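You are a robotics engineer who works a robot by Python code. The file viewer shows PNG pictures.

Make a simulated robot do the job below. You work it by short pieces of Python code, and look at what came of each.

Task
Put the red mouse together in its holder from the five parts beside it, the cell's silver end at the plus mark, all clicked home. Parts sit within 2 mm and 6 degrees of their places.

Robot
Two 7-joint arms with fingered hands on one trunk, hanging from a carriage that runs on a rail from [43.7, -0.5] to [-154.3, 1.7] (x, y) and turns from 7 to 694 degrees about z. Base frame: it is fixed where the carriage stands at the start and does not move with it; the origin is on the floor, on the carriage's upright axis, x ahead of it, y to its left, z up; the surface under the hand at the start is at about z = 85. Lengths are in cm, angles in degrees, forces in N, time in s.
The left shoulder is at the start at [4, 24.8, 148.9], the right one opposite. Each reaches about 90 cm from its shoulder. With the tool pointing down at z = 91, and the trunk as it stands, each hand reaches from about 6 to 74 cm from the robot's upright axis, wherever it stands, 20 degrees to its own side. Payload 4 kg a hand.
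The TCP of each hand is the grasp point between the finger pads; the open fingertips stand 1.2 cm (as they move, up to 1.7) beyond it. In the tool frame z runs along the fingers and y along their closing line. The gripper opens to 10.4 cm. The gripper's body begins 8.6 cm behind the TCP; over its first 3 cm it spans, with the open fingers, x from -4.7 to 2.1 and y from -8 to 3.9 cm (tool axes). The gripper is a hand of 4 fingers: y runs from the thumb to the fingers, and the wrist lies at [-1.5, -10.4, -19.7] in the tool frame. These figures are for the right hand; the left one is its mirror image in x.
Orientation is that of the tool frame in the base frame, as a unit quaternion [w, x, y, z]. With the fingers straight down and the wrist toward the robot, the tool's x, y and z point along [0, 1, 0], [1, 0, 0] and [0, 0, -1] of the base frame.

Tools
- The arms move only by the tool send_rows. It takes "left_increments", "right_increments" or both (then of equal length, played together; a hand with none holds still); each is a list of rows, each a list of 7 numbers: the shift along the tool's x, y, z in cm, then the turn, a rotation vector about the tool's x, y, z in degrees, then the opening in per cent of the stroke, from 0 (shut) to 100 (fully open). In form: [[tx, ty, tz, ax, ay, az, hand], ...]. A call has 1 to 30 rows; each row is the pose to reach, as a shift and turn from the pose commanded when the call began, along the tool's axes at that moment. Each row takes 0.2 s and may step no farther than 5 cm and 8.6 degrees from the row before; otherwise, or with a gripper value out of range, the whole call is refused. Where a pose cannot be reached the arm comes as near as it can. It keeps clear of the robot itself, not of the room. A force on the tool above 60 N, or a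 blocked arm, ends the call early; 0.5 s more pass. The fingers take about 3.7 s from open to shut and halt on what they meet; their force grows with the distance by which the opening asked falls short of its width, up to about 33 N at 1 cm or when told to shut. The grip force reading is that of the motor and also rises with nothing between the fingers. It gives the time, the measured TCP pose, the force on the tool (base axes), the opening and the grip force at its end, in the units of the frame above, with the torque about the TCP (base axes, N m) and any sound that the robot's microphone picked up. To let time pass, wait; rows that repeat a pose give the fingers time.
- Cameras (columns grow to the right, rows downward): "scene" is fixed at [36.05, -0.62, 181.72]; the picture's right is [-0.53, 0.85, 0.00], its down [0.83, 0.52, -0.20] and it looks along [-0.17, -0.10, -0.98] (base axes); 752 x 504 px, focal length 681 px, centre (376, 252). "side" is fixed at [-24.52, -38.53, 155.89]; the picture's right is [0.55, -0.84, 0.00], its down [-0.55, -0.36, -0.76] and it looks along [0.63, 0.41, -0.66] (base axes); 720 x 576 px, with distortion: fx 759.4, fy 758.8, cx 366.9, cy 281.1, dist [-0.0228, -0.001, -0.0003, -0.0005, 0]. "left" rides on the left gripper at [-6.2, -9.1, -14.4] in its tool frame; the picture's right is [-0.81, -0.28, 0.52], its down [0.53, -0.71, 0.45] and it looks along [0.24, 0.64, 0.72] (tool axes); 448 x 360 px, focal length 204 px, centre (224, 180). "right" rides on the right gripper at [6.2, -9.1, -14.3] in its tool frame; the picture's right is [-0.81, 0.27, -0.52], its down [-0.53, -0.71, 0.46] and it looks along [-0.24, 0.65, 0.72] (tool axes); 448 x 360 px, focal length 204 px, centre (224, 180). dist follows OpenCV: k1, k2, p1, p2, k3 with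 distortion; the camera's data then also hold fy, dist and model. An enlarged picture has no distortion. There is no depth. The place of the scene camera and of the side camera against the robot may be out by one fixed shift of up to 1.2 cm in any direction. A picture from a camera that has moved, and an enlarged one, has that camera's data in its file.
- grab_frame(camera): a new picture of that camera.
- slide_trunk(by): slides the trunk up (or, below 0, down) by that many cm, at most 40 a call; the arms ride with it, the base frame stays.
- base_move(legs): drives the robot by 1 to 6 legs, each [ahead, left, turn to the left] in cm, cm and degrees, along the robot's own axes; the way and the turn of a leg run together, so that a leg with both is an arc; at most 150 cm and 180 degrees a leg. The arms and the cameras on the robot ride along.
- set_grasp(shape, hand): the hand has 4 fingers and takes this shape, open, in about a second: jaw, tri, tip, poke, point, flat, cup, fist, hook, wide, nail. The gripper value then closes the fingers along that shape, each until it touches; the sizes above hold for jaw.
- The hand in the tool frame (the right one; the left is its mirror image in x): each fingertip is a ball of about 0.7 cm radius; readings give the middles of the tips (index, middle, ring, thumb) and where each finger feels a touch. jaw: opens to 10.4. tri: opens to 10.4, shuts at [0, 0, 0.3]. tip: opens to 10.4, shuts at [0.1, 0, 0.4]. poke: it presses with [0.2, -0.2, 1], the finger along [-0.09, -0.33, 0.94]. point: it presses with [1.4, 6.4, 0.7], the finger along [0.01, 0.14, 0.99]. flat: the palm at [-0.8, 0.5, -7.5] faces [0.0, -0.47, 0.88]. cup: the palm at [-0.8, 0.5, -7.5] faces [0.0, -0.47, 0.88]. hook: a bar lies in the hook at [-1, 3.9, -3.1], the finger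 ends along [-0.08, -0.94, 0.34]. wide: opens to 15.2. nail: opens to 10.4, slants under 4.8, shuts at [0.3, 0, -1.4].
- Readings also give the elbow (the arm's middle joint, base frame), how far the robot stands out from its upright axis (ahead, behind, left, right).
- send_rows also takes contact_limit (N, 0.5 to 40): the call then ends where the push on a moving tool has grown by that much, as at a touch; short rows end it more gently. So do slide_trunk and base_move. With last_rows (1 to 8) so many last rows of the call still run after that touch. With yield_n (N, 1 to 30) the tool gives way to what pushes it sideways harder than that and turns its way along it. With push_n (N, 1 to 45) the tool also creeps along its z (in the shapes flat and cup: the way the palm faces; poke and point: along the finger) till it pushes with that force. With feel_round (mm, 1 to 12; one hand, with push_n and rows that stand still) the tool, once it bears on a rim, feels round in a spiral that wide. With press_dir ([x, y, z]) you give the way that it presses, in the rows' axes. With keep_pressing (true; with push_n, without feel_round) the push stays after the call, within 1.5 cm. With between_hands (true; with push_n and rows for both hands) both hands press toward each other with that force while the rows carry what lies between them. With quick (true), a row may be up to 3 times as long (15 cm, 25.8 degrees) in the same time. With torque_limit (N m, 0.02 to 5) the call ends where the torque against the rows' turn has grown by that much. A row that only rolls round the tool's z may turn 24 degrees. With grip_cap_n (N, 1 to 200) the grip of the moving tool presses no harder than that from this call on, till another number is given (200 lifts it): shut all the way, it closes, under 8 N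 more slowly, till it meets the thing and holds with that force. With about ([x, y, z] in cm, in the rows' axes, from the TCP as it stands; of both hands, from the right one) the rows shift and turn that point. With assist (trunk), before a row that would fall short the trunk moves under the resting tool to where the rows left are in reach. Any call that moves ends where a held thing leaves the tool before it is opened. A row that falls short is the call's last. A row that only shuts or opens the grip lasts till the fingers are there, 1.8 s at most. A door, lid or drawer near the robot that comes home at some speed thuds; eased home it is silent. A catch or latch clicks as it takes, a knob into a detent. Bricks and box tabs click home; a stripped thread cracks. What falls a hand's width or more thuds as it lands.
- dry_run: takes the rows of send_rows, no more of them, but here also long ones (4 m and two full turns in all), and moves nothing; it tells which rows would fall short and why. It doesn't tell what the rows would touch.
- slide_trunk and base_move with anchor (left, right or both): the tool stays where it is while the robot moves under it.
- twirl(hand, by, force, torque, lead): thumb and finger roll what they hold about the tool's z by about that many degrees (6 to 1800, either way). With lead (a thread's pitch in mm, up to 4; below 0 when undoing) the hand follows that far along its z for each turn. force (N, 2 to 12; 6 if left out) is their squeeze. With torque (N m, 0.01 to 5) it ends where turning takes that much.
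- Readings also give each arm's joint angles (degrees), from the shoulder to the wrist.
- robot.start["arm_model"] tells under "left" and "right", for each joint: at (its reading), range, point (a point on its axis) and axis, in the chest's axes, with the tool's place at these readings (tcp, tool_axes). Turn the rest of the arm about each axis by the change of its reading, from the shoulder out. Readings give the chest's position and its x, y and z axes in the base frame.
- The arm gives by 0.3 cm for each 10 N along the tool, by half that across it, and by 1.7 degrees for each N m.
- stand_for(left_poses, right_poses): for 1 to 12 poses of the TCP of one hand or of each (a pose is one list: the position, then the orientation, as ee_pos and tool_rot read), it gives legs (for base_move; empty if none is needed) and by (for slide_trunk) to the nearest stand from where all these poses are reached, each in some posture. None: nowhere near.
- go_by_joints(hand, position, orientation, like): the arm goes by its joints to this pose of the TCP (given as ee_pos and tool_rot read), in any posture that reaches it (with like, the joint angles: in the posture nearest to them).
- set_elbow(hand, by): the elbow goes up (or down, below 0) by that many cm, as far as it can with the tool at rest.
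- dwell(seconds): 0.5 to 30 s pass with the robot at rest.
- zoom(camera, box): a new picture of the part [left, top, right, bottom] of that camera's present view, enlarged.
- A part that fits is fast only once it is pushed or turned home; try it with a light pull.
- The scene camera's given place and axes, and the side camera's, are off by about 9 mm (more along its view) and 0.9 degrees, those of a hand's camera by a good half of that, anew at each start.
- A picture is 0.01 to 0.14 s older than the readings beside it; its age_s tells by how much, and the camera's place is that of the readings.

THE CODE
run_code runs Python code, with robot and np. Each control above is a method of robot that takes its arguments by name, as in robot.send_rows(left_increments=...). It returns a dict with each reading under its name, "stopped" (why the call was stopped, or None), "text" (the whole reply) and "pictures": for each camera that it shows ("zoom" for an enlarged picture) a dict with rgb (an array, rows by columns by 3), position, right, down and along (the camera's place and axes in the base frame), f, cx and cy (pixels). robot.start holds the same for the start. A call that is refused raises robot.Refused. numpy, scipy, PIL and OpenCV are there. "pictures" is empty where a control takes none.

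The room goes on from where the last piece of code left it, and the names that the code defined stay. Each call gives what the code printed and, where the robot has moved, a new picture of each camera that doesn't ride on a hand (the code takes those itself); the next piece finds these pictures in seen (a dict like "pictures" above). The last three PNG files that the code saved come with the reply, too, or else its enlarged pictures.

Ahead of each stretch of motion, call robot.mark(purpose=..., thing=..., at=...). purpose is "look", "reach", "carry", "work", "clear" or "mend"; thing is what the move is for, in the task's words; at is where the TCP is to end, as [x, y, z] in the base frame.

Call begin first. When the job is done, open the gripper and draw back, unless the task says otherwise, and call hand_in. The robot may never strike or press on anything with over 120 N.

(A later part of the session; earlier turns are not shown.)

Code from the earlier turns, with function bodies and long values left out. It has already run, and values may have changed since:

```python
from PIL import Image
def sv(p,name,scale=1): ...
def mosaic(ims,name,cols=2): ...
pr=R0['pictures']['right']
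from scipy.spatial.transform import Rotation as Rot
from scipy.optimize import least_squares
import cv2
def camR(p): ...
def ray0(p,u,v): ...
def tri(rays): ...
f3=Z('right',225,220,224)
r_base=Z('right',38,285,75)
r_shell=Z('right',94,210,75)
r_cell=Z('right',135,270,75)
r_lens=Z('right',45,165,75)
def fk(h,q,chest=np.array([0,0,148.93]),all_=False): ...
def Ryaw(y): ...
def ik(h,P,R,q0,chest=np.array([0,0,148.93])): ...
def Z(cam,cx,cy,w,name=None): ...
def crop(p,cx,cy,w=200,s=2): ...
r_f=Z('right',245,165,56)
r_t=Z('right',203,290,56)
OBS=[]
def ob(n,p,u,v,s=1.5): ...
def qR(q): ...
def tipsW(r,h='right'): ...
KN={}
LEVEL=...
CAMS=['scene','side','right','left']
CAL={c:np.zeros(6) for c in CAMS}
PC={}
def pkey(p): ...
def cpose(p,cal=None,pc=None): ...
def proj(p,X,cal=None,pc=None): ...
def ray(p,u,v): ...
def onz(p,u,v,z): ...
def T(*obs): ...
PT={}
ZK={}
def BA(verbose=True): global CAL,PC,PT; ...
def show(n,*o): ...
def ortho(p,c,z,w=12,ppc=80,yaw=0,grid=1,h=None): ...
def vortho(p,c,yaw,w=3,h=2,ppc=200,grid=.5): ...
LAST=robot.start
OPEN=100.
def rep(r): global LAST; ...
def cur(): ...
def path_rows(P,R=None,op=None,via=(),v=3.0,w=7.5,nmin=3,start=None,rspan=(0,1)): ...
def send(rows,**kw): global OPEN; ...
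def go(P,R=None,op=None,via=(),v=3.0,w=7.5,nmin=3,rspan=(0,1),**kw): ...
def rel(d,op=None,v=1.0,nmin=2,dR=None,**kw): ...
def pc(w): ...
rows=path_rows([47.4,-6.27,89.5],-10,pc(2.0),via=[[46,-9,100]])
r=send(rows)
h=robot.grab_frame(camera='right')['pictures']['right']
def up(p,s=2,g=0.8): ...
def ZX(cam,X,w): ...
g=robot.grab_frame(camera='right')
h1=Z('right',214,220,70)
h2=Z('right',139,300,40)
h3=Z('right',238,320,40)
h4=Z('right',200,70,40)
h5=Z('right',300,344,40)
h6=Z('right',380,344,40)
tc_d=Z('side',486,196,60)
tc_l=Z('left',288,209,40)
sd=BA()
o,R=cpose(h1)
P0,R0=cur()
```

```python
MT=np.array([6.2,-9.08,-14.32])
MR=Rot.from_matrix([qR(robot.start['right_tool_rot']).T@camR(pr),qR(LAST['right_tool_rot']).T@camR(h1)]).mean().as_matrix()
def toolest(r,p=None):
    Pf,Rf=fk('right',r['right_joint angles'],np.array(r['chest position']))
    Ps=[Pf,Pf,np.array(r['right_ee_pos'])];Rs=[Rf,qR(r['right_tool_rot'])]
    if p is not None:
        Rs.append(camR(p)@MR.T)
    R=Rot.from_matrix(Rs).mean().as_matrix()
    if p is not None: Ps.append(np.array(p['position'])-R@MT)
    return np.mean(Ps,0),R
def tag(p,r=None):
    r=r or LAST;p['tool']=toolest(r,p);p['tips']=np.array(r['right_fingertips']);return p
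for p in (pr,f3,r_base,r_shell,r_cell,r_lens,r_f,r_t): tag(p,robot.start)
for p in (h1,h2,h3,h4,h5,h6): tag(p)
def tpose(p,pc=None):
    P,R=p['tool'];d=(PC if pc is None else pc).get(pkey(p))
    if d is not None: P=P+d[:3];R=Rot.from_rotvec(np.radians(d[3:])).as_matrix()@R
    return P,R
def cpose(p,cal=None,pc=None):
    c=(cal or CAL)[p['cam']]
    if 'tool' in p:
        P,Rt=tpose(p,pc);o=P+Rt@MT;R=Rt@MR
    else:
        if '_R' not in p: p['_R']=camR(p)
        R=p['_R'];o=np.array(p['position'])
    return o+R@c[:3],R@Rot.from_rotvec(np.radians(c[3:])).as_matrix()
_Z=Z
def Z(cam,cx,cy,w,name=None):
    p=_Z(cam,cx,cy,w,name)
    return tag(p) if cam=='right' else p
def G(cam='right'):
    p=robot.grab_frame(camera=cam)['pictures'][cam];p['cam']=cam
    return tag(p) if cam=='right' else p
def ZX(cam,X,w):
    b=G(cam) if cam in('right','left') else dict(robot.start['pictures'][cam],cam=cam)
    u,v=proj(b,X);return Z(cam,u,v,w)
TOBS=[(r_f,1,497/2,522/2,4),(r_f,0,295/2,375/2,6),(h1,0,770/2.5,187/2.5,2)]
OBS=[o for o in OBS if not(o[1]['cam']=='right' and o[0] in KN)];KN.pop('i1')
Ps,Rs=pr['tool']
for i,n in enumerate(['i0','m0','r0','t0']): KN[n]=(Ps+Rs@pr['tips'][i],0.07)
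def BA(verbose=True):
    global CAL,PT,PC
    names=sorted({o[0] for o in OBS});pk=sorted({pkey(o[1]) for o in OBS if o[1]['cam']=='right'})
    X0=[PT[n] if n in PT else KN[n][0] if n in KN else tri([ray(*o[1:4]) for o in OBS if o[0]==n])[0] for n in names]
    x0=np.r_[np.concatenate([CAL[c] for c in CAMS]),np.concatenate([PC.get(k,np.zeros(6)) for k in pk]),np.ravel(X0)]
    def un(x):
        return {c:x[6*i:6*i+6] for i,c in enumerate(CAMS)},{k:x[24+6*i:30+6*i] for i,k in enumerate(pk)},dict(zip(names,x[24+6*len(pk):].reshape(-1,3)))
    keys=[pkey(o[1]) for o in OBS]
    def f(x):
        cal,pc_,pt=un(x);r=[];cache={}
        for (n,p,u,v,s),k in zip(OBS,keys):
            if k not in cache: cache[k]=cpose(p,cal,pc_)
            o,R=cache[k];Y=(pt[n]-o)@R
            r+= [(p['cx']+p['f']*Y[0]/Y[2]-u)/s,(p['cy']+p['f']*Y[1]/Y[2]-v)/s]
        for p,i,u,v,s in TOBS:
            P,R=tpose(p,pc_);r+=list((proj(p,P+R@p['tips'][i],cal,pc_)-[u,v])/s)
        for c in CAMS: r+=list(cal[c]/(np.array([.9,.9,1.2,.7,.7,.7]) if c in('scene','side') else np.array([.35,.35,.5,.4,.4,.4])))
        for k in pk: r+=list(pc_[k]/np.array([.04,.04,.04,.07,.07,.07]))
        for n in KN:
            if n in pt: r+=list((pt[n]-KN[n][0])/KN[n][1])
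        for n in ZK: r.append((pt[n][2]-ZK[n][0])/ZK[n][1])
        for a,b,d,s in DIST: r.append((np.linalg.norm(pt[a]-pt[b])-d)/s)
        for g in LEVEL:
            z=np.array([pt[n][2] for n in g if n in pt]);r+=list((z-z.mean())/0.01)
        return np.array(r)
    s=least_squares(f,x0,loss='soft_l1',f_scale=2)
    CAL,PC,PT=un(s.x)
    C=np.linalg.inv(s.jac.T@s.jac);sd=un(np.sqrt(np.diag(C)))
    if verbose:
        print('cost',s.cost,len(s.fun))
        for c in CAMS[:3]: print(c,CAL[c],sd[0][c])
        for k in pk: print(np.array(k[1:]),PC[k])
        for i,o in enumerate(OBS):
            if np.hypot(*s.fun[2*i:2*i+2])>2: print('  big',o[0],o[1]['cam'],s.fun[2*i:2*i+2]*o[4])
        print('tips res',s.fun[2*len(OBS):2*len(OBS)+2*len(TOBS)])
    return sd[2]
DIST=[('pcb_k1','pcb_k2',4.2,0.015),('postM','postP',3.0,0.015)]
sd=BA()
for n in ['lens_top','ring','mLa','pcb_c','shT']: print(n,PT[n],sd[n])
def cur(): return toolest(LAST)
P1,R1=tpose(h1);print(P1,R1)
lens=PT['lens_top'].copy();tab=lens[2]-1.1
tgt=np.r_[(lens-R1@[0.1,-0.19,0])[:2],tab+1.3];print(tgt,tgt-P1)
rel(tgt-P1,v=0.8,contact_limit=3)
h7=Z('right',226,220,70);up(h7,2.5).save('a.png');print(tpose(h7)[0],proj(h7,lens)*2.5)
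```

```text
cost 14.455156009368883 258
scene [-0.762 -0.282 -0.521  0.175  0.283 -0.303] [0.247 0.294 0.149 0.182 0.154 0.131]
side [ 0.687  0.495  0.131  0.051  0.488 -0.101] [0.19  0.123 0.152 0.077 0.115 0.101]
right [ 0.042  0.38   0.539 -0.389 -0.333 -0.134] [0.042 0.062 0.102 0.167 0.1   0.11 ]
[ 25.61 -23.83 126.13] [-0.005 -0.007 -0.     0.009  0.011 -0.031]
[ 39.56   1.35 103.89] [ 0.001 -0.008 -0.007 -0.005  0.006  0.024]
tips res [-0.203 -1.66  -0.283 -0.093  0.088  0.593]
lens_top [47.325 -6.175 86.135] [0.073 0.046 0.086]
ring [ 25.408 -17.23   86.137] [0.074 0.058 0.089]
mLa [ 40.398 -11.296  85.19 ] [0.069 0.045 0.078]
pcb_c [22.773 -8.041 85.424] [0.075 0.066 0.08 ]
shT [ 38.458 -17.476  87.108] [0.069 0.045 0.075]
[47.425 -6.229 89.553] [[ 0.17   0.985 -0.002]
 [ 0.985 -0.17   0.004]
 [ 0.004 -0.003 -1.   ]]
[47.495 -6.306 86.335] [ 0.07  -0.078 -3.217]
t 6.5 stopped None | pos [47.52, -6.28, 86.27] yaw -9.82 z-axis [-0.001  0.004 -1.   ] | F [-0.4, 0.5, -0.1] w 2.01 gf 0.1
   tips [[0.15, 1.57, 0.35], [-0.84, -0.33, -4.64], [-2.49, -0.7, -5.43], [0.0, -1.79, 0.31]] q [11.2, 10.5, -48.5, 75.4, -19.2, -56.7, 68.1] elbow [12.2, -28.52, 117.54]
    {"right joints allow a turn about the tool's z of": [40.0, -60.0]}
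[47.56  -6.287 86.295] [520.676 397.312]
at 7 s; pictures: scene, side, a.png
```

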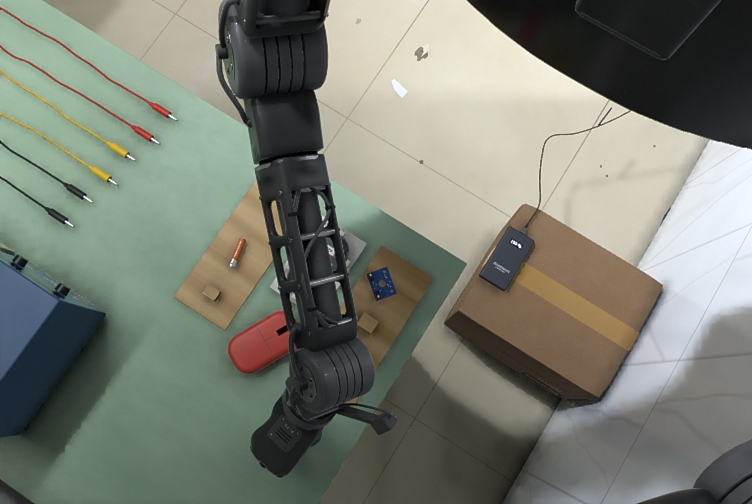

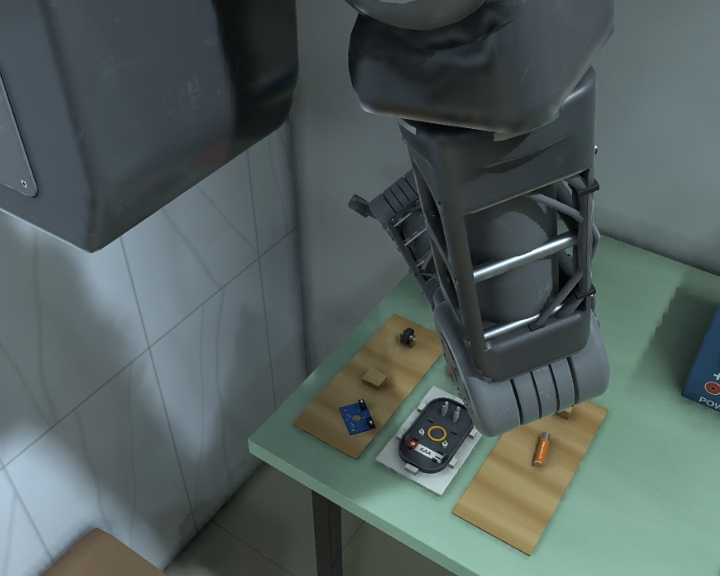

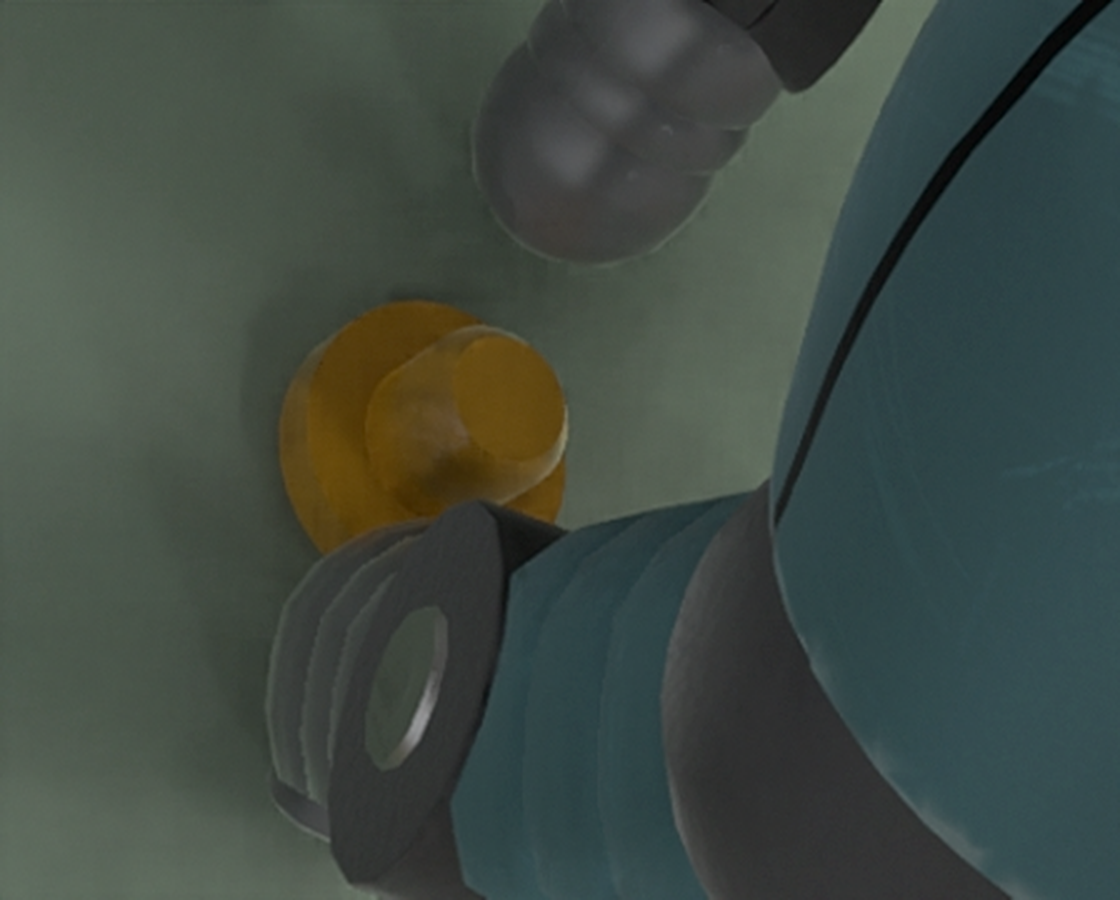

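```python
P1,R1=tpose(h7);lt=onz(h7,509/2.5,398/2.5,lens[2]);lt_t=R1.T@(lt-P1);print(lt,lt_t)
ob('lens_top',h7,509/2.5,398/2.5,1);TOBS.append((h7,0,592/2.5,146/2.5,2))
dx,dy=lt_t[0]-0.09,lt_t[1]+0.07
rows=[[dx,dy,0,0,0,0,OPEN],[dx,dy,0,0,0,0,pc(1.6)],[dx,dy,0,0,0,0,0],[dx,dy,0,0,0,0,0]]
r=send(rows,grip_cap_n=6)
h8=Z('right',226,220,70);up(h8,2.5).save('a.png')
```

```text
[47.295 -6.108 86.135] [ 0.131 -0.291  0.16 ]
t 8.5 stopped None | pos [47.4, -6.2, 86.39] yaw -9.82 z-axis [-0.001  0.004 -1.   ] | F [0.0, 0.9, 1.5] w 0.44 gf 5.9
   tips [[0.06, 0.89, 0.39], [-0.9, -0.33, -5.33], [-2.5, -0.64, -6.08], [0.01, -0.98, 0.37]] q [11.0, 10.5, -48.6, 75.7, -19.4, -56.9, 68.2] elbow [12.02, -28.38, 117.74]
    {'left_mean force': [-0.21, 0.02, 0.01], 'right_mean force': [-0.03, 0.04, 0.58], 'right_touch': [[0.09, 0.45, 0.52], None, None, [-0.05, -0.48, 0.44]], "right joints allow a turn about the tool's z of": [40.0, -60.0]}
at 9 s; pictures: scene, side, a.png
```

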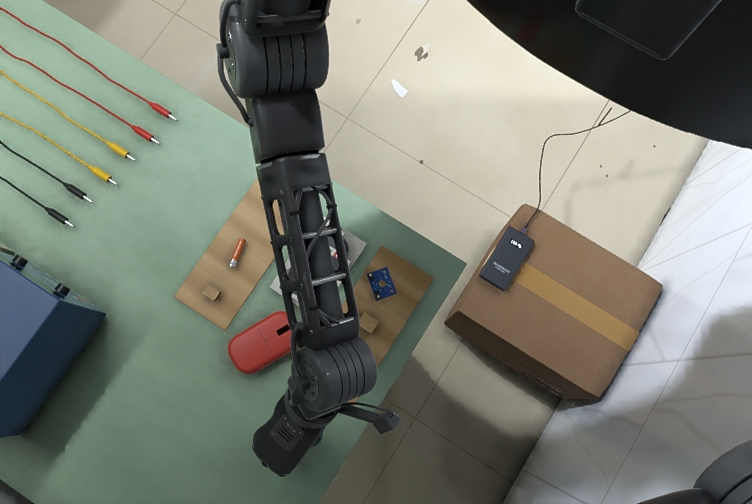

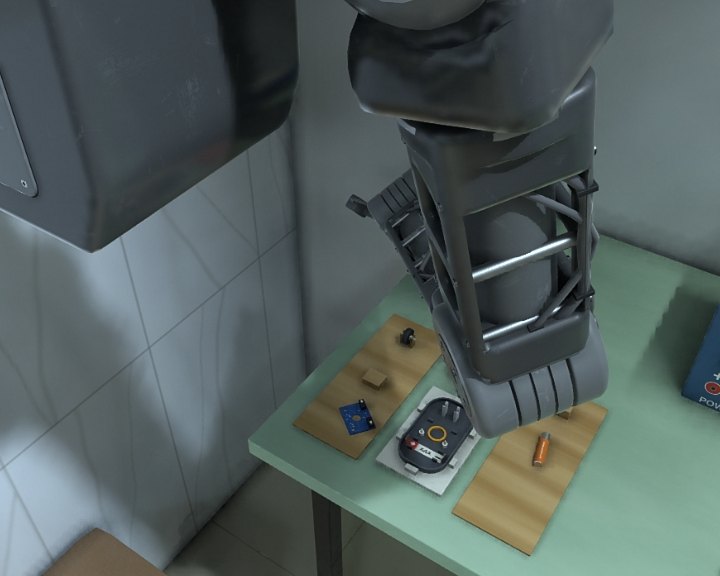

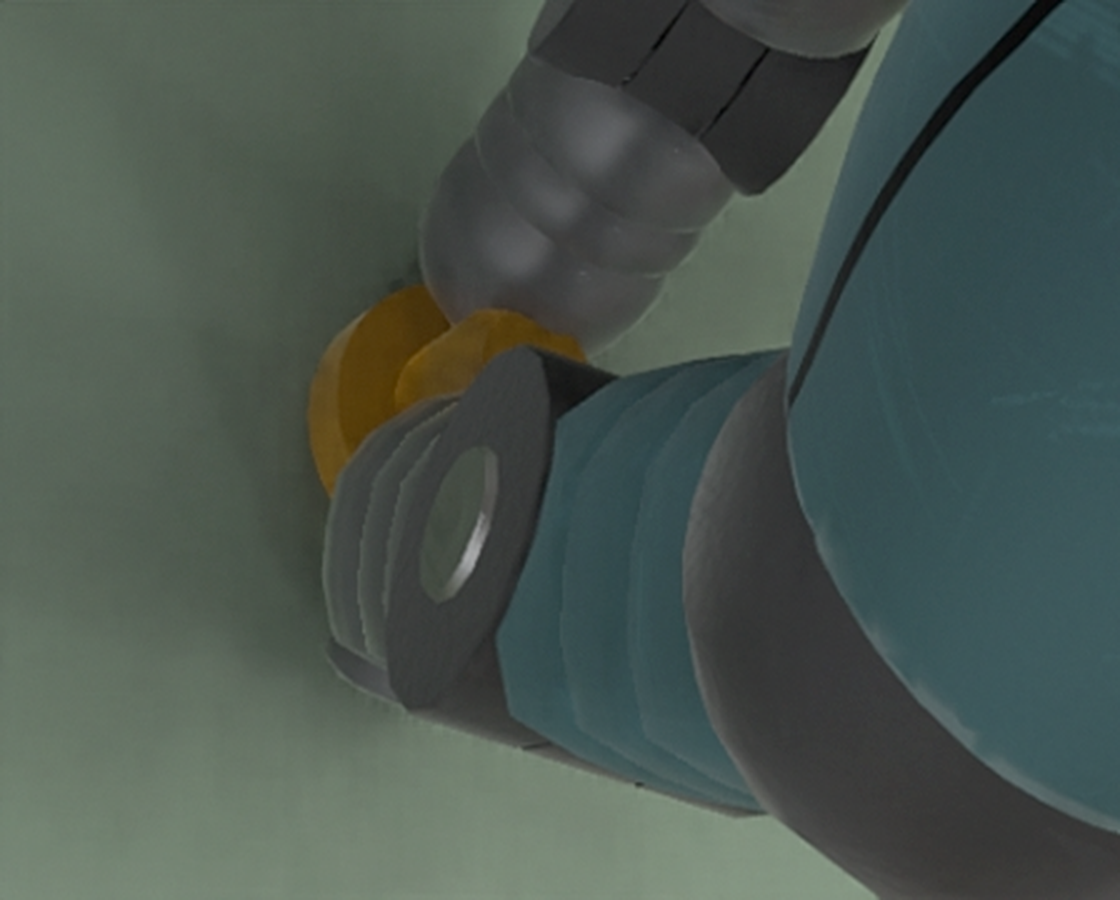

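```python
robot.mark(purpose='carry',thing='lens, into the amber ring of the mouse base',at=[25.4,-17.25,87.2])
P0,R0=cur()
tgt=np.r_[(PT['ring']-R0@[0.03,-0.02,0])[:2],88.5]
r=go(tgt,via=[[P0[0],P0[1],95],[tgt[0],tgt[1],96]],v=2.6)
h9=Z('right',226,220,70);up(h9,2.5).save('a.png');h10=Z('right',220,215,150);up(h10,2.5).save('b.png')
```

```text
t 12.1 stopped None | pos [25.31, -17.28, 88.35] yaw -9.65 z-axis [-0.001  0.004 -1.   ] | F [0.0, -0.2, -0.3] w 0.49 gf 6.2
   tips [[0.06, 0.89, 0.39], [-0.98, -0.12, -5.78], [-2.48, -0.41, -6.44], [0.01, -0.98, 0.37]] q [-21.3, 38.0, -47.4, 112.1, -31.9, -58.8, 82.4] elbow [-4.0, -42.85, 122.86]
    {'right_touch': [[0.07, 0.42, 0.55], None, None, [0.1, -0.48, 0.44]], "right joints allow a turn about the tool's z of": [110.0, -100.0]}
at 12 s; pictures: scene, side, a.png, b.png
```

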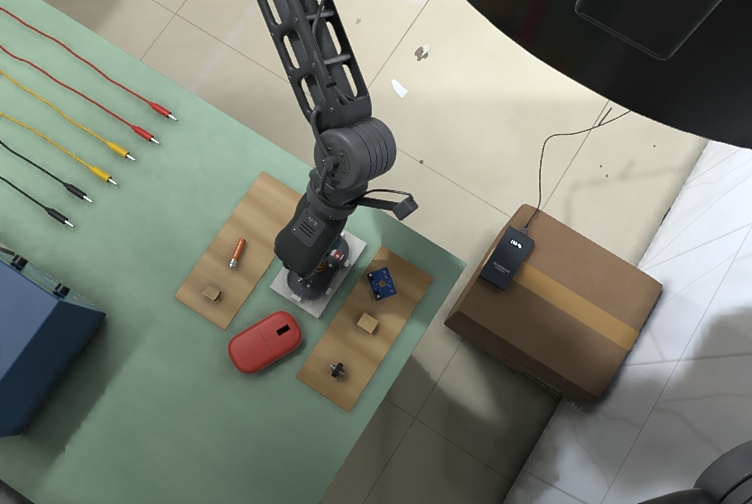

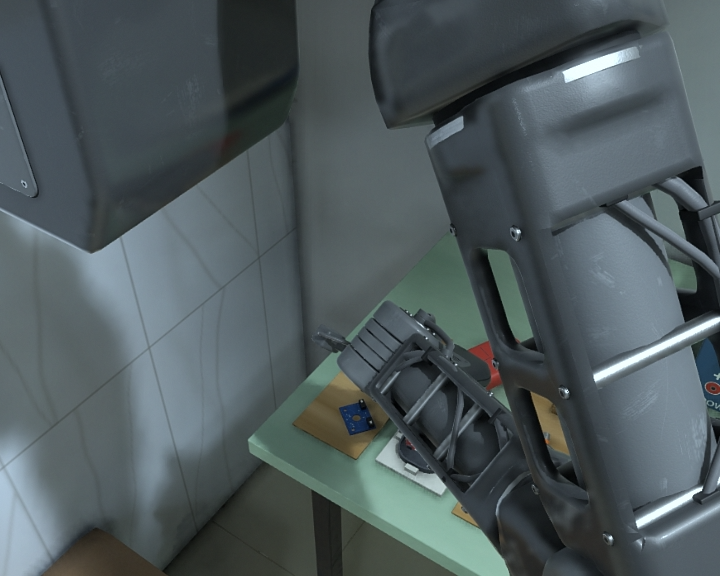

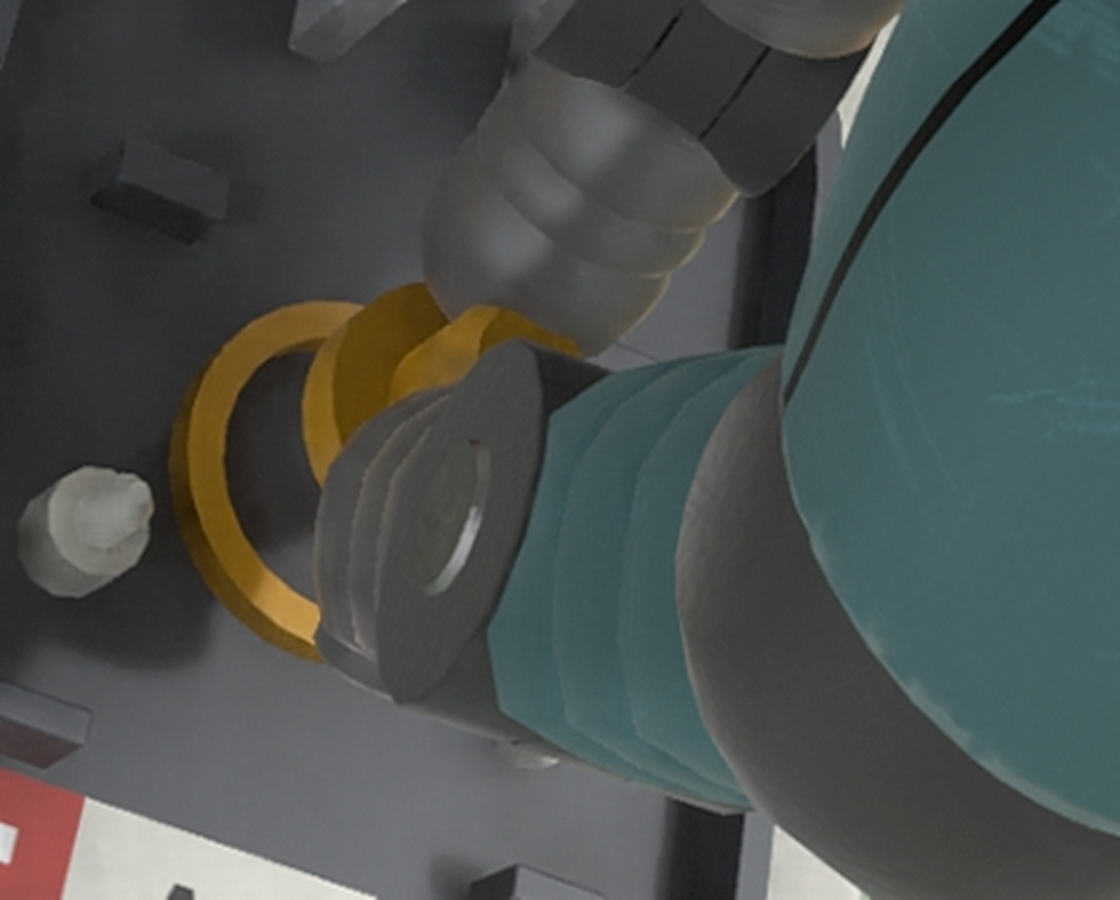

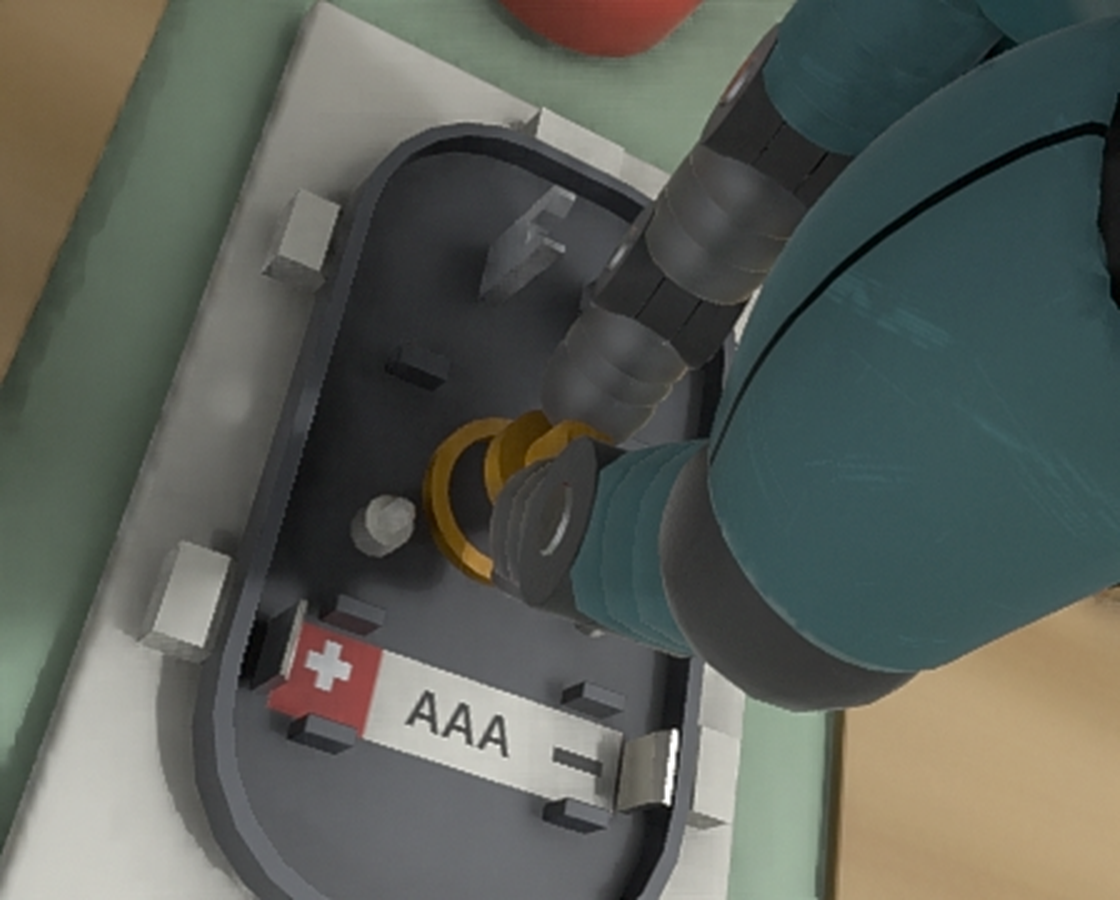

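```python
s9=Z('scene',318,265,44);up(s9,1.6,.6).save('a.png')
nm=['pcb_h1','pcb_h2','pcb_k3','plus','minus','mLa']
hz={n:ZX('right',PT[n],40) for n in nm}
def mark(p,Xs,s=1,g=.8,col=(0,255,0),r=1):
    im=np.array(up(p,s,g))
    for X in Xs:
        for u,v in np.atleast_2d(proj(p,X))*s: cv2.circle(im,(int(round((u-.5)*16)),int(round((v-.5)*16))),int(r*16),col,-1,cv2.LINE_AA,4)
    return im
mosaic([mark(hz[n],[PT[n]],r=1.5) for n in nm],'b.png',3)
for n in nm: print(n,proj(hz[n],PT[n]))
```

```text
pcb_h1 [224.24 180.02]
pcb_h2 [223.476 179.853]
pcb_k3 [223.454 180.015]
plus [223.714 180.1  ]
minus [224.087 180.327]
mLa [223.643 180.067]
at 12 s; pictures: a.png, b.png
```

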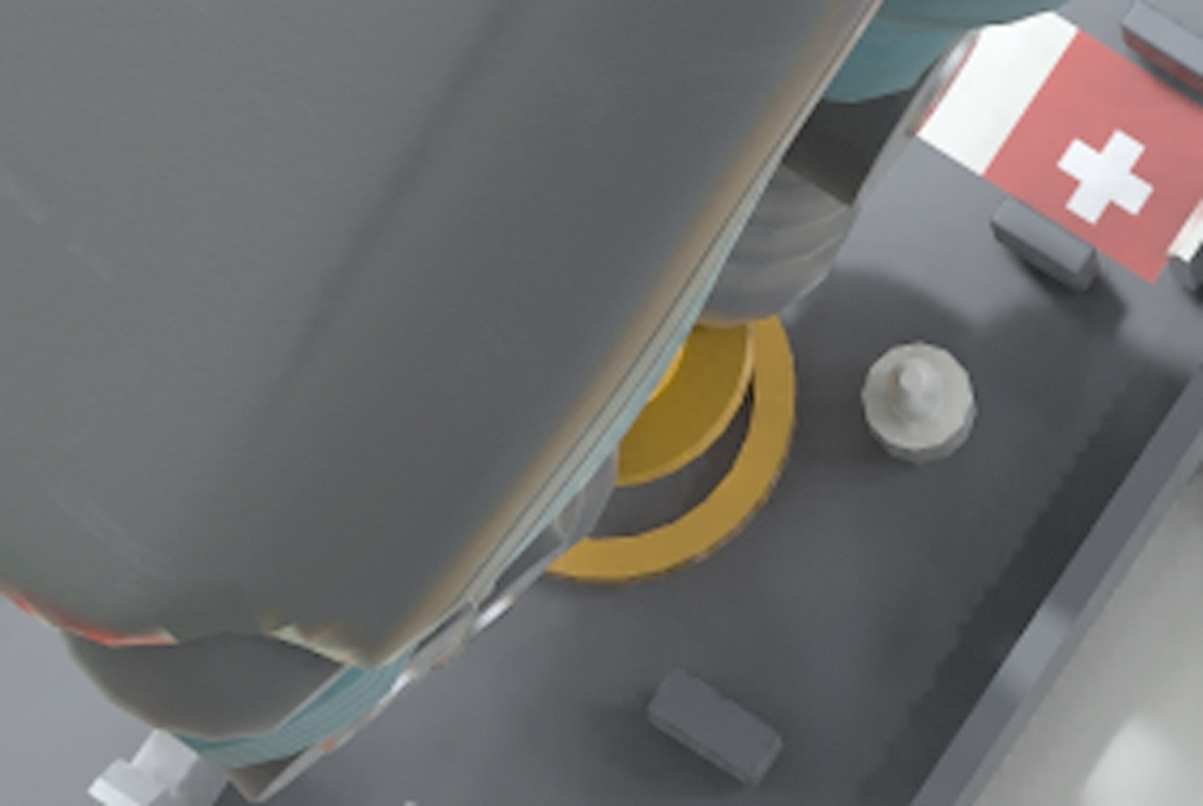

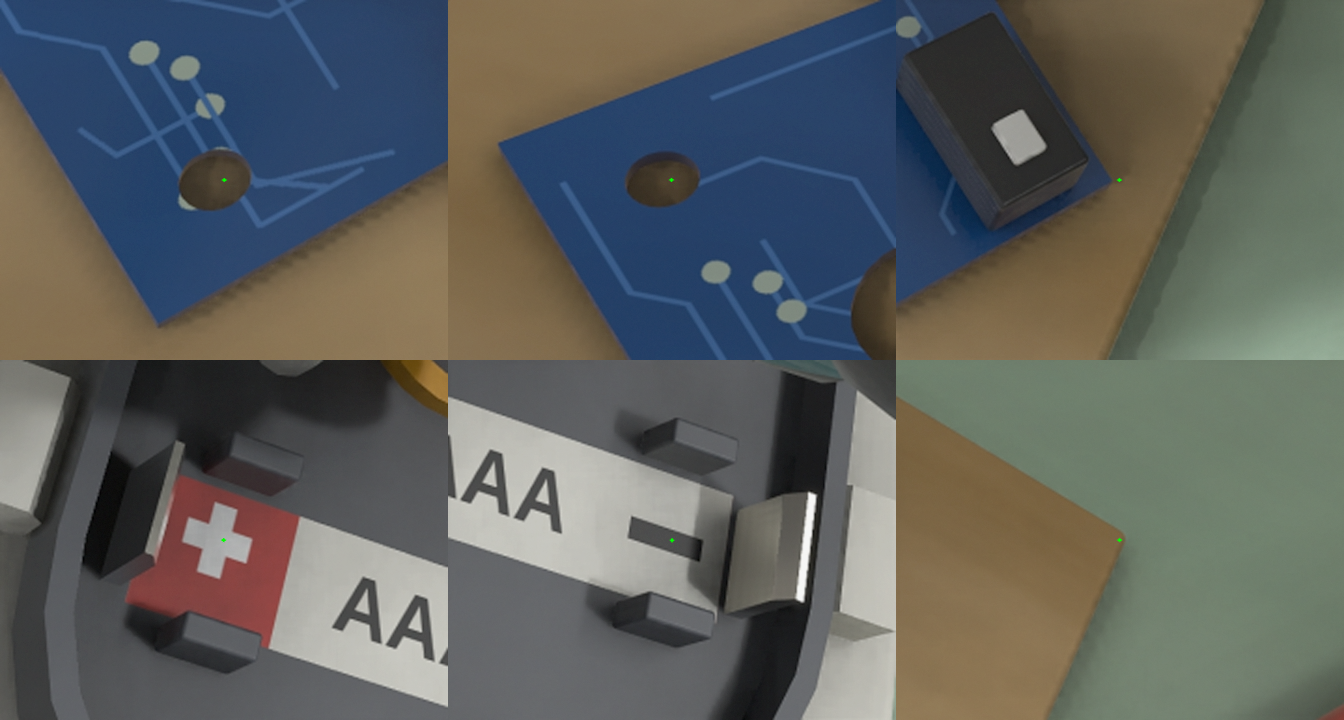

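```python
ob('pcb_h1',hz['pcb_h1'],214.5,180.5);ob('pcb_k1',hz['pcb_h1'],160,326,2);ob('pcb_h2',hz['pcb_h2'],662.5-448,179);ob('pcb_k2',hz['pcb_h2'],498-448,144,2);ob('pcb_k3',hz['pcb_k3'],1112-896,183,2);ob('sw1',hz['pcb_k3'],1019.5-896,137,2)
ob('plus',hz['plus'],217,180);ob('minus',hz['minus'],665.5-448,179);ob('mLa',hz['mLa'],1118-896,179,2);ob('postP',h9,138/2.5,500/2.5,1.5)
ob('plus',s9,1105/1.6,177/1.6,1);ob('postP',s9,908/1.6,372/1.6,2)
sd=BA()
from scipy.ndimage import map_coordinates,gaussian_filter
def edges(p,X,rng=4,sig=1.0):
    # X: ordered points along a curve; returns found edge px + normals
    uv=proj(p,X);t=np.gradient(uv,axis=0);t/=np.linalg.norm(t,axis=1)[:,None];n=np.c_[-t[:,1],t[:,0]]
    im=np.sqrt(np.asarray(p['rgb'],float));s=np.arange(-rng,rng+.01,.25);Q=uv[:,None]+n[:,None]*s[None,:,None]-.5
    V=np.stack([map_coordinates(gaussian_filter(im[...,c],sig),[Q[...,1],Q[...,0]],order=3,mode='nearest') for c in range(3)],-1)
    g=np.linalg.norm(np.gradient(V,axis=1),axis=2);k=g.argmax(1);ok=(k>0)&(k<len(s)-1)
    return uv+n*s[k][:,None],n,ok
def circ(c,r,a0,a1,n=25,R=np.eye(3)):
    a=np.radians(np.linspace(a0,a1,n));return np.asarray(c)+(r*np.c_[np.cos(a),np.sin(a),0*a])@R.T
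def fitm(model,x0,prior=None,its=(6,3,2)):
    x=np.array(x0,float)
    for rng in its:
        E=[edges(p,X,rng) for p,X in model(x)]
        def f(y):
            r=[(((proj(p,X)-e[0])*e[1]).sum(1))[e[2]] for (p,X),e in zip(model(y),E)]
            return np.concatenate(r+([(y-x0)/prior] if prior is not None else []))
        s=least_squares(f,x,loss='soft_l1',f_scale=.5);x=s.x
    print('fit',x,'rms',s.fun.std().round(2),'n',len(s.fun),'sd',np.sqrt(np.diag(np.linalg.inv(s.jac.T@s.jac)))*s.fun.std());return x
mring=lambda x:[(h9,circ(x[:3],x[3],25,170)),(s9,circ(x[:3],x[3],-25,110))]
xr=fitm(mring,np.r_[PT['ring'],.83])
P1,R1=tpose(h9);c0=P1+R1@[0.06,-0.02,0.97]
mlens=lambda x:[(h9,circ(x[:3],.8,35,115)),(h9,circ(x[:3]-[0,0,x[3]],.8,80,140)),(s9,circ(x[:3]-[0,0,x[3]],.8,35,105))]
xl=fitm(mlens,np.r_[c0,.35],its=(8,4,2))
print(PT['ring'],P1,R1.T@(xl[:3]-P1),xr[:3]-xl[:3])
Image.fromarray(mark(h9,[X for p,X in mring(xr)+mlens(xl) if p is h9],2.5)).crop((100,200,700,700)).save('a.png')
Image.fromarray(mark(s9,[X for p,X in mring(xr)+mlens(xl) if p is s9],2.5,.6)).crop((750,400,1350,1000)).save('b.png')
```

```text
cost 24.00368006716069 298
scene [-0.663 -0.273 -0.514  0.145  0.241 -0.247] [0.245 0.283 0.126 0.174 0.15  0.098]
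side [ 0.675  0.433  0.152  0.021  0.492 -0.048] [0.147 0.115 0.126 0.073 0.093 0.082]
right [ 0.034  0.326  0.579 -0.461 -0.357 -0.136] [0.035 0.044 0.093 0.109 0.086 0.088]
[ 17.45  -9.52 102.74] [ 0.008 -0.008 -0.009 -0.016  0.01   0.012]
[ 25.61 -23.83 126.13] [-0.01  -0.01   0.017  0.019  0.006 -0.031]
[ 39.56   1.35 103.89] [-0.003  0.014 -0.021  0.002  0.004  0.014]
[ 39.65   1.44 100.59] [ 0.002 -0.023  0.012 -0.     0.     0.   ]
  big postP scene [-0.789 -3.089]
tips res [ 0.209 -1.157 -0.038  0.237  0.657  1.896 -1.237 -1.331]
fit [ 25.448 -17.18   86.099   0.819] rms 0.37 n 47 sd [0.002 0.002 0.006 0.003]
fit [ 25.326 -17.149  87.481   0.347] rms 0.52 n 73 sd [0.002 0.002 0.007 0.006]
[ 25.424 -17.195  86.107] [ 25.367 -17.239  88.384] [ 0.079 -0.053  0.903] [ 0.122 -0.031 -1.382]
at 12 s; pictures: a.png, b.png
```

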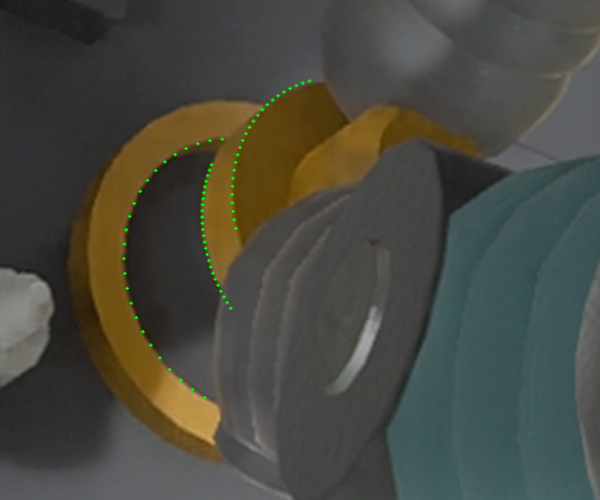

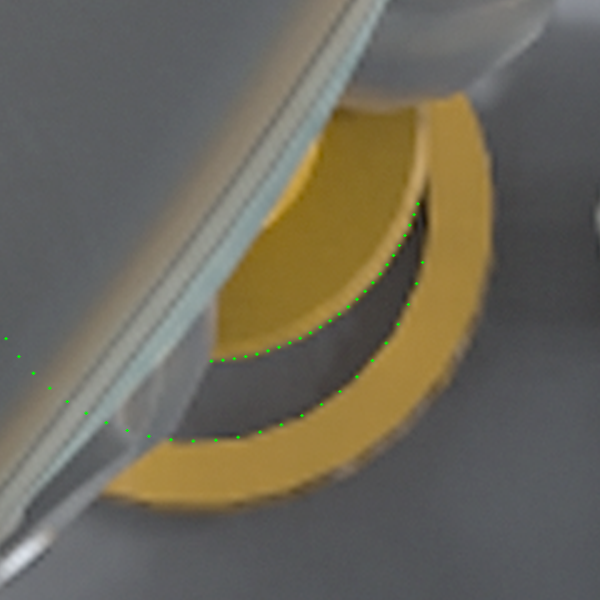

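```python
xr=fitm(lambda x:[(h9,circ(x[:3],x[3],30,170)),(s9,circ(x[:3],x[3],15,105))],np.r_[PT['ring'],.83])
d=xr[:3]-xl[:3];print(d)
rel([d[0],d[1],d[2]+.35+.13],v=0.5)
h9=Z('right',226,220,70);s9=Z('scene',318,265,44)
def pnp_shift(p,model,its=(8,4,2),rot=False):
    # shift of the tool pose for this picture from static model curves
    k=pkey(p);x=PC.get(k,np.zeros(6)).copy()
    for rng in its:
        PC[k]=x;E=[edges(q,X,rng) for q,X in model]
        def f(y):
            PC[k]=y
            return np.concatenate([(((proj(q,X)-e[0])*e[1]).sum(1))[e[2]] for (q,X),e in zip(model,E)]+[y/np.array([.05,.05,.05,.07,.07,.07])])
        s=least_squares(f,x,loss='soft_l1',f_scale=.5);x=s.x
    PC[k]=x;print('pose corr',x,'rms',s.fun.std().round(2))
pnp_shift(h9,[(h9,circ(xr[:3],1.05,30,170))])
P1,R1=tpose(h9);c0=P1+R1@[0.079,-0.053,0.903];print(c0)
mlens=lambda x:[(h9,circ(x[:3],.8,35,115)),(s9,circ(x[:3],.8,35,105))]
xl=fitm(mlens,c0,its=(3,2));print(xr[:3]-xl,xr[:3]-c0)
Image.fromarray(mark(h9,[X for p,X in mlens(xl) if p is h9]+[circ(xr[:3],1.05,30,170)],2.5)).crop((100,100,700,700)).save('a.png')
Image.fromarray(mark(s9,[X for p,X in mlens(xl) if p is s9],2.5,.6)).crop((750,400,1350,1000)).save('b.png')
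```

```text
fit [ 25.451 -17.192  86.096   0.827] rms 0.36 n 48 sd [0.002 0.004 0.006 0.004]
[ 0.125 -0.043 -1.385]
t 13.2 stopped None | pos [25.4, -17.21, 87.5] yaw -9.82 z-axis [-0.001  0.004 -1.   ] | F [0.4, -0.3, 0.1] w 0.49 gf 6.0
   tips [[0.06, 0.89, 0.39], [-0.98, -0.12, -5.78], [-2.48, -0.41, -6.44], [0.01, -0.98, 0.37]] q [-21.0, 37.2, -47.5, 110.3, -32.4, -57.9, 82.8] elbow [-3.64, -43.04, 122.9]
    {'right_touch': [[0.14, 0.49, 0.53], None, None, [0.07, -0.48, 0.4]], "right joints allow a turn about the tool's z of": [110.0, -100.0]}
pose corr [-0.003  0.028 -0.029 -0.002  0.002  0.   ] rms 0.44
[ 25.381 -17.104  86.621]
fit [ 25.397 -17.104  86.614] rms 0.62 n 43 sd [0.004 0.003 0.01 ]
[ 0.054 -0.088 -0.518] [ 0.07  -0.088 -0.525]
at 13 s; pictures: scene, side, a.png, b.png
```

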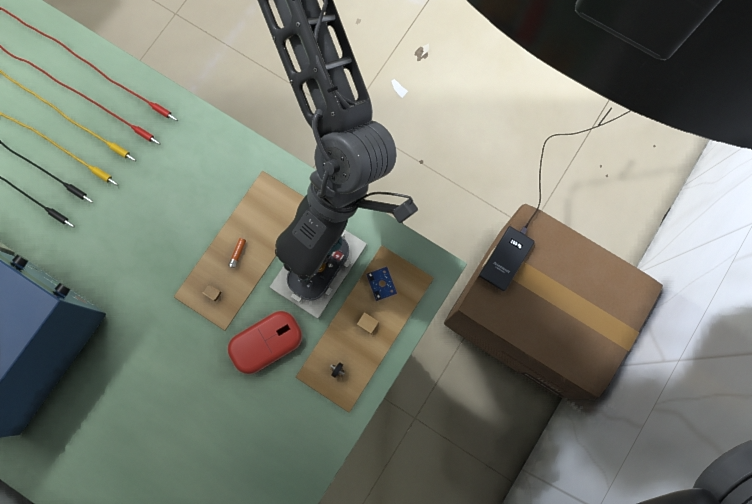

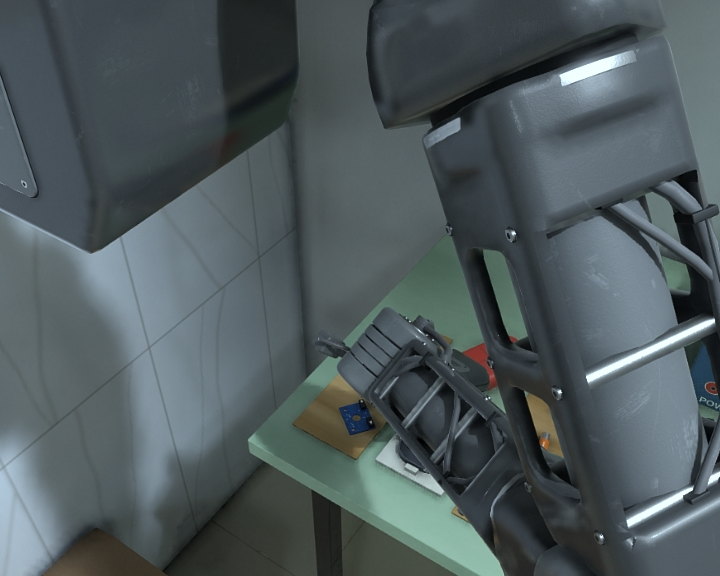

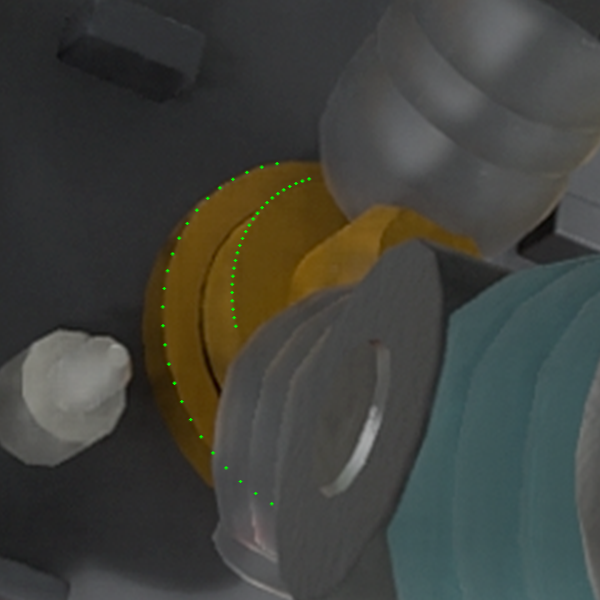

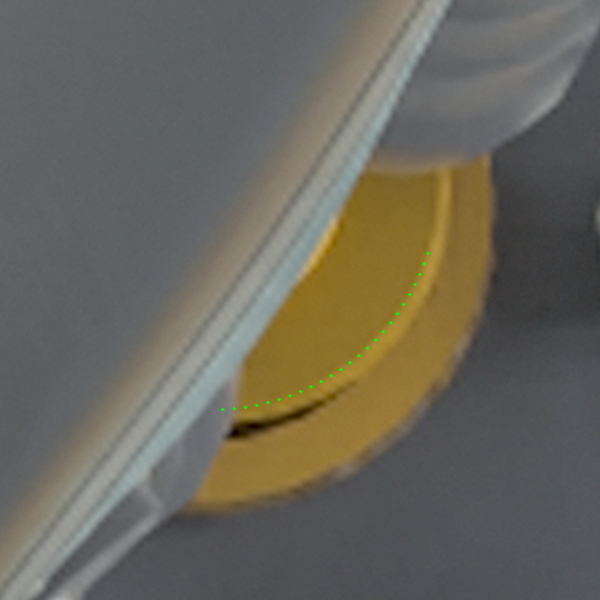

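```python
def wrows(ds,op=None):
    P0,R0=cur();ops=op if isinstance(op,(list,tuple)) else [OPEN if op is None else op]*len(ds)
    return [[float(a) for a in (*(R0.T@np.array(d,float)),0,0,0,o)] for d,o in zip(ds,ops)]
r=send(wrows([[.058,-.088,-.05],[.058,-.088,-.15],[.058,-.088,-.26],[.058,-.088,-.37],[.058,-.088,-.47]]),contact_limit=2.5)
def lens_meas():
    global h9,s9
    h9=Z('right',226,220,70);s9=Z('scene',318,265,44)
    pnp_shift(h9,[(h9,circ(xr[:3],1.05,30,140))])
    P1,R1=tpose(h9);c0=P1+R1@[0.079,-0.053,0.903];print(c0)
    mlens=lambda x:[(h9,circ(x[:3],.8,35,115)),(s9,circ(x[:3],.8,40,115))]
    xl=fitm(mlens,c0,its=(3,2));print(xr[:3]-xl,xr[:3]-c0)
    mosaic([Image.fromarray(mark(h9,[X for p,X in mlens(xl) if p is h9]+[circ(xr[:3],1.05,30,140)],2.5,.6)).crop((100,100,700,700)),
    Image.fromarray(mark(s9,[X for p,X in mlens(xl) if p is s9],2.5,.6)).crop((750,400,1350,1000))],'a.png')
lens_meas()
```

```text
t 14.9 stopped stopped in row 5 (right hand): the force on the tool changed by as much as was asked; the commanded pose now lies on the row's line, as far along as the tool got | pos [25.54, -17.42, 87.21] yaw -9.82 z-axis [-0.001  0.004 -1.   ] | F [0.5, 0.2, 0.6] w 0.49 gf 5.9
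   tips [[0.06, 0.89, 0.39], [-0.98, -0.12, -5.78], [-2.48, -0.41, -6.44], [0.06, -0.99, 0.26]] q [-20.8, 37.1, -47.4, 109.6, -32.4, -57.3, 83.0] elbow [-3.68, -42.48, 122.7]
    {'right_touch': [[0.11, 0.45, 0.51], None, None, [0.06, -0.47, 0.36]], "right joints allow a turn about the tool's z of": [100.0, -100.0], 'stopped in row 5 (right hand)': "the force on the tool changed by as much as was asked; the commanded pose now lies on the row's line, as far along as the tool got"}
pose corr [-0.035  0.044 -0.035 -0.001  0.001  0.   ] rms 0.43
[ 25.474 -17.236  86.313]
fit [ 25.493 -17.223  86.286] rms 0.95 n 28 sd [0.01  0.006 0.026]
[-0.042  0.032 -0.19 ] [-0.023  0.044 -0.217]
at 15 s; pictures: scene, side, a.png
```

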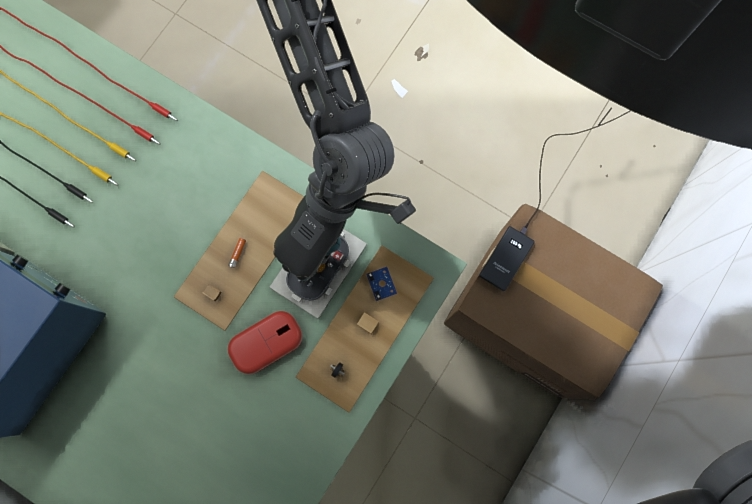

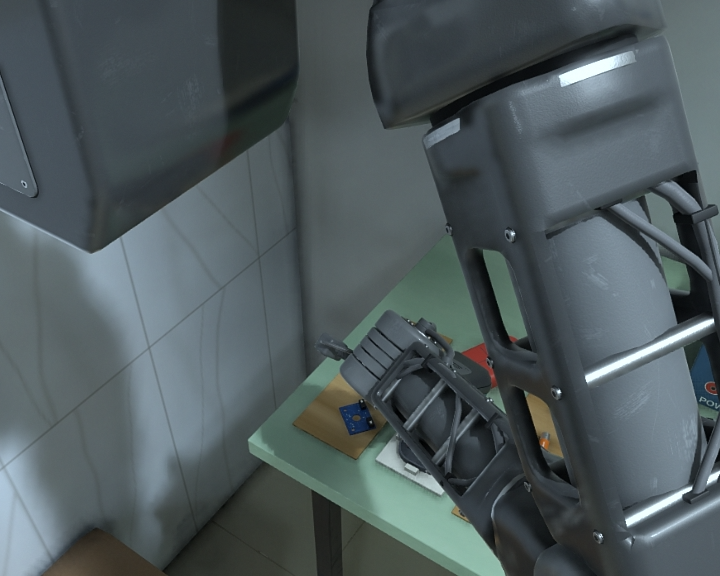

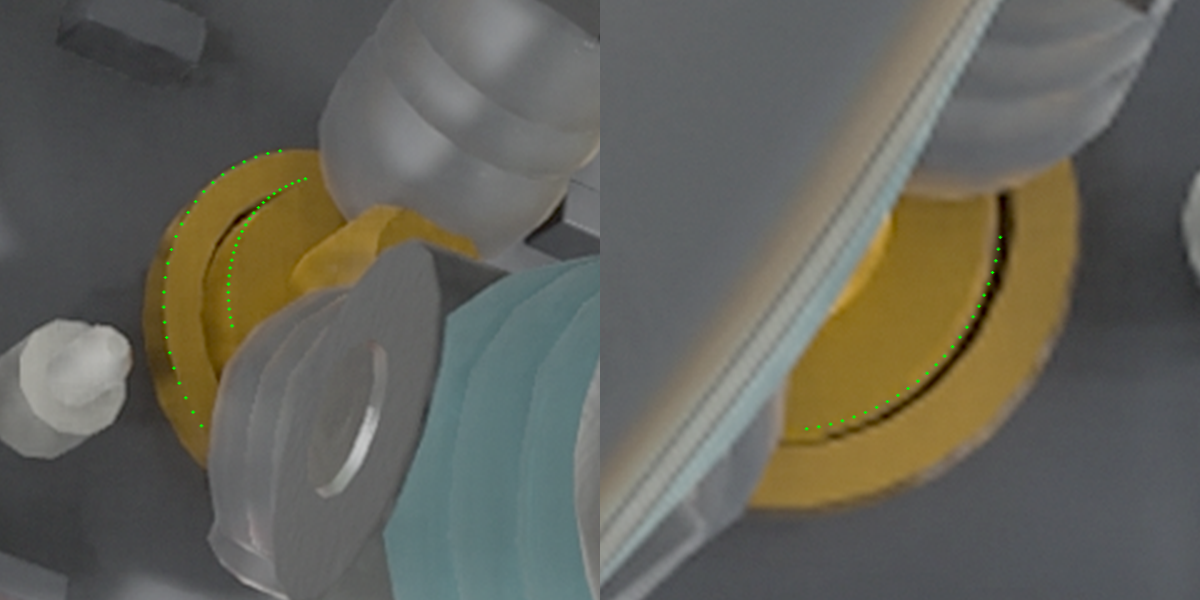

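```python
a=Z('right',219,217,36);b=Z('scene',319,266,24)
def enh(p,s=2):
    im=np.asarray(p['rgb'],float);lo,hi=np.percentile(im,[.5,99.5]);im=np.clip((im-lo)/(hi-lo),0,1)
    return Image.fromarray((255*im).astype(np.uint8)).resize((int(im.shape[1]*s),int(im.shape[0]*s)),Image.LANCZOS)
mosaic([enh(a,2),enh(b,1.3)],'a.png')
```

```text
at 15 s; pictures: a.png
```

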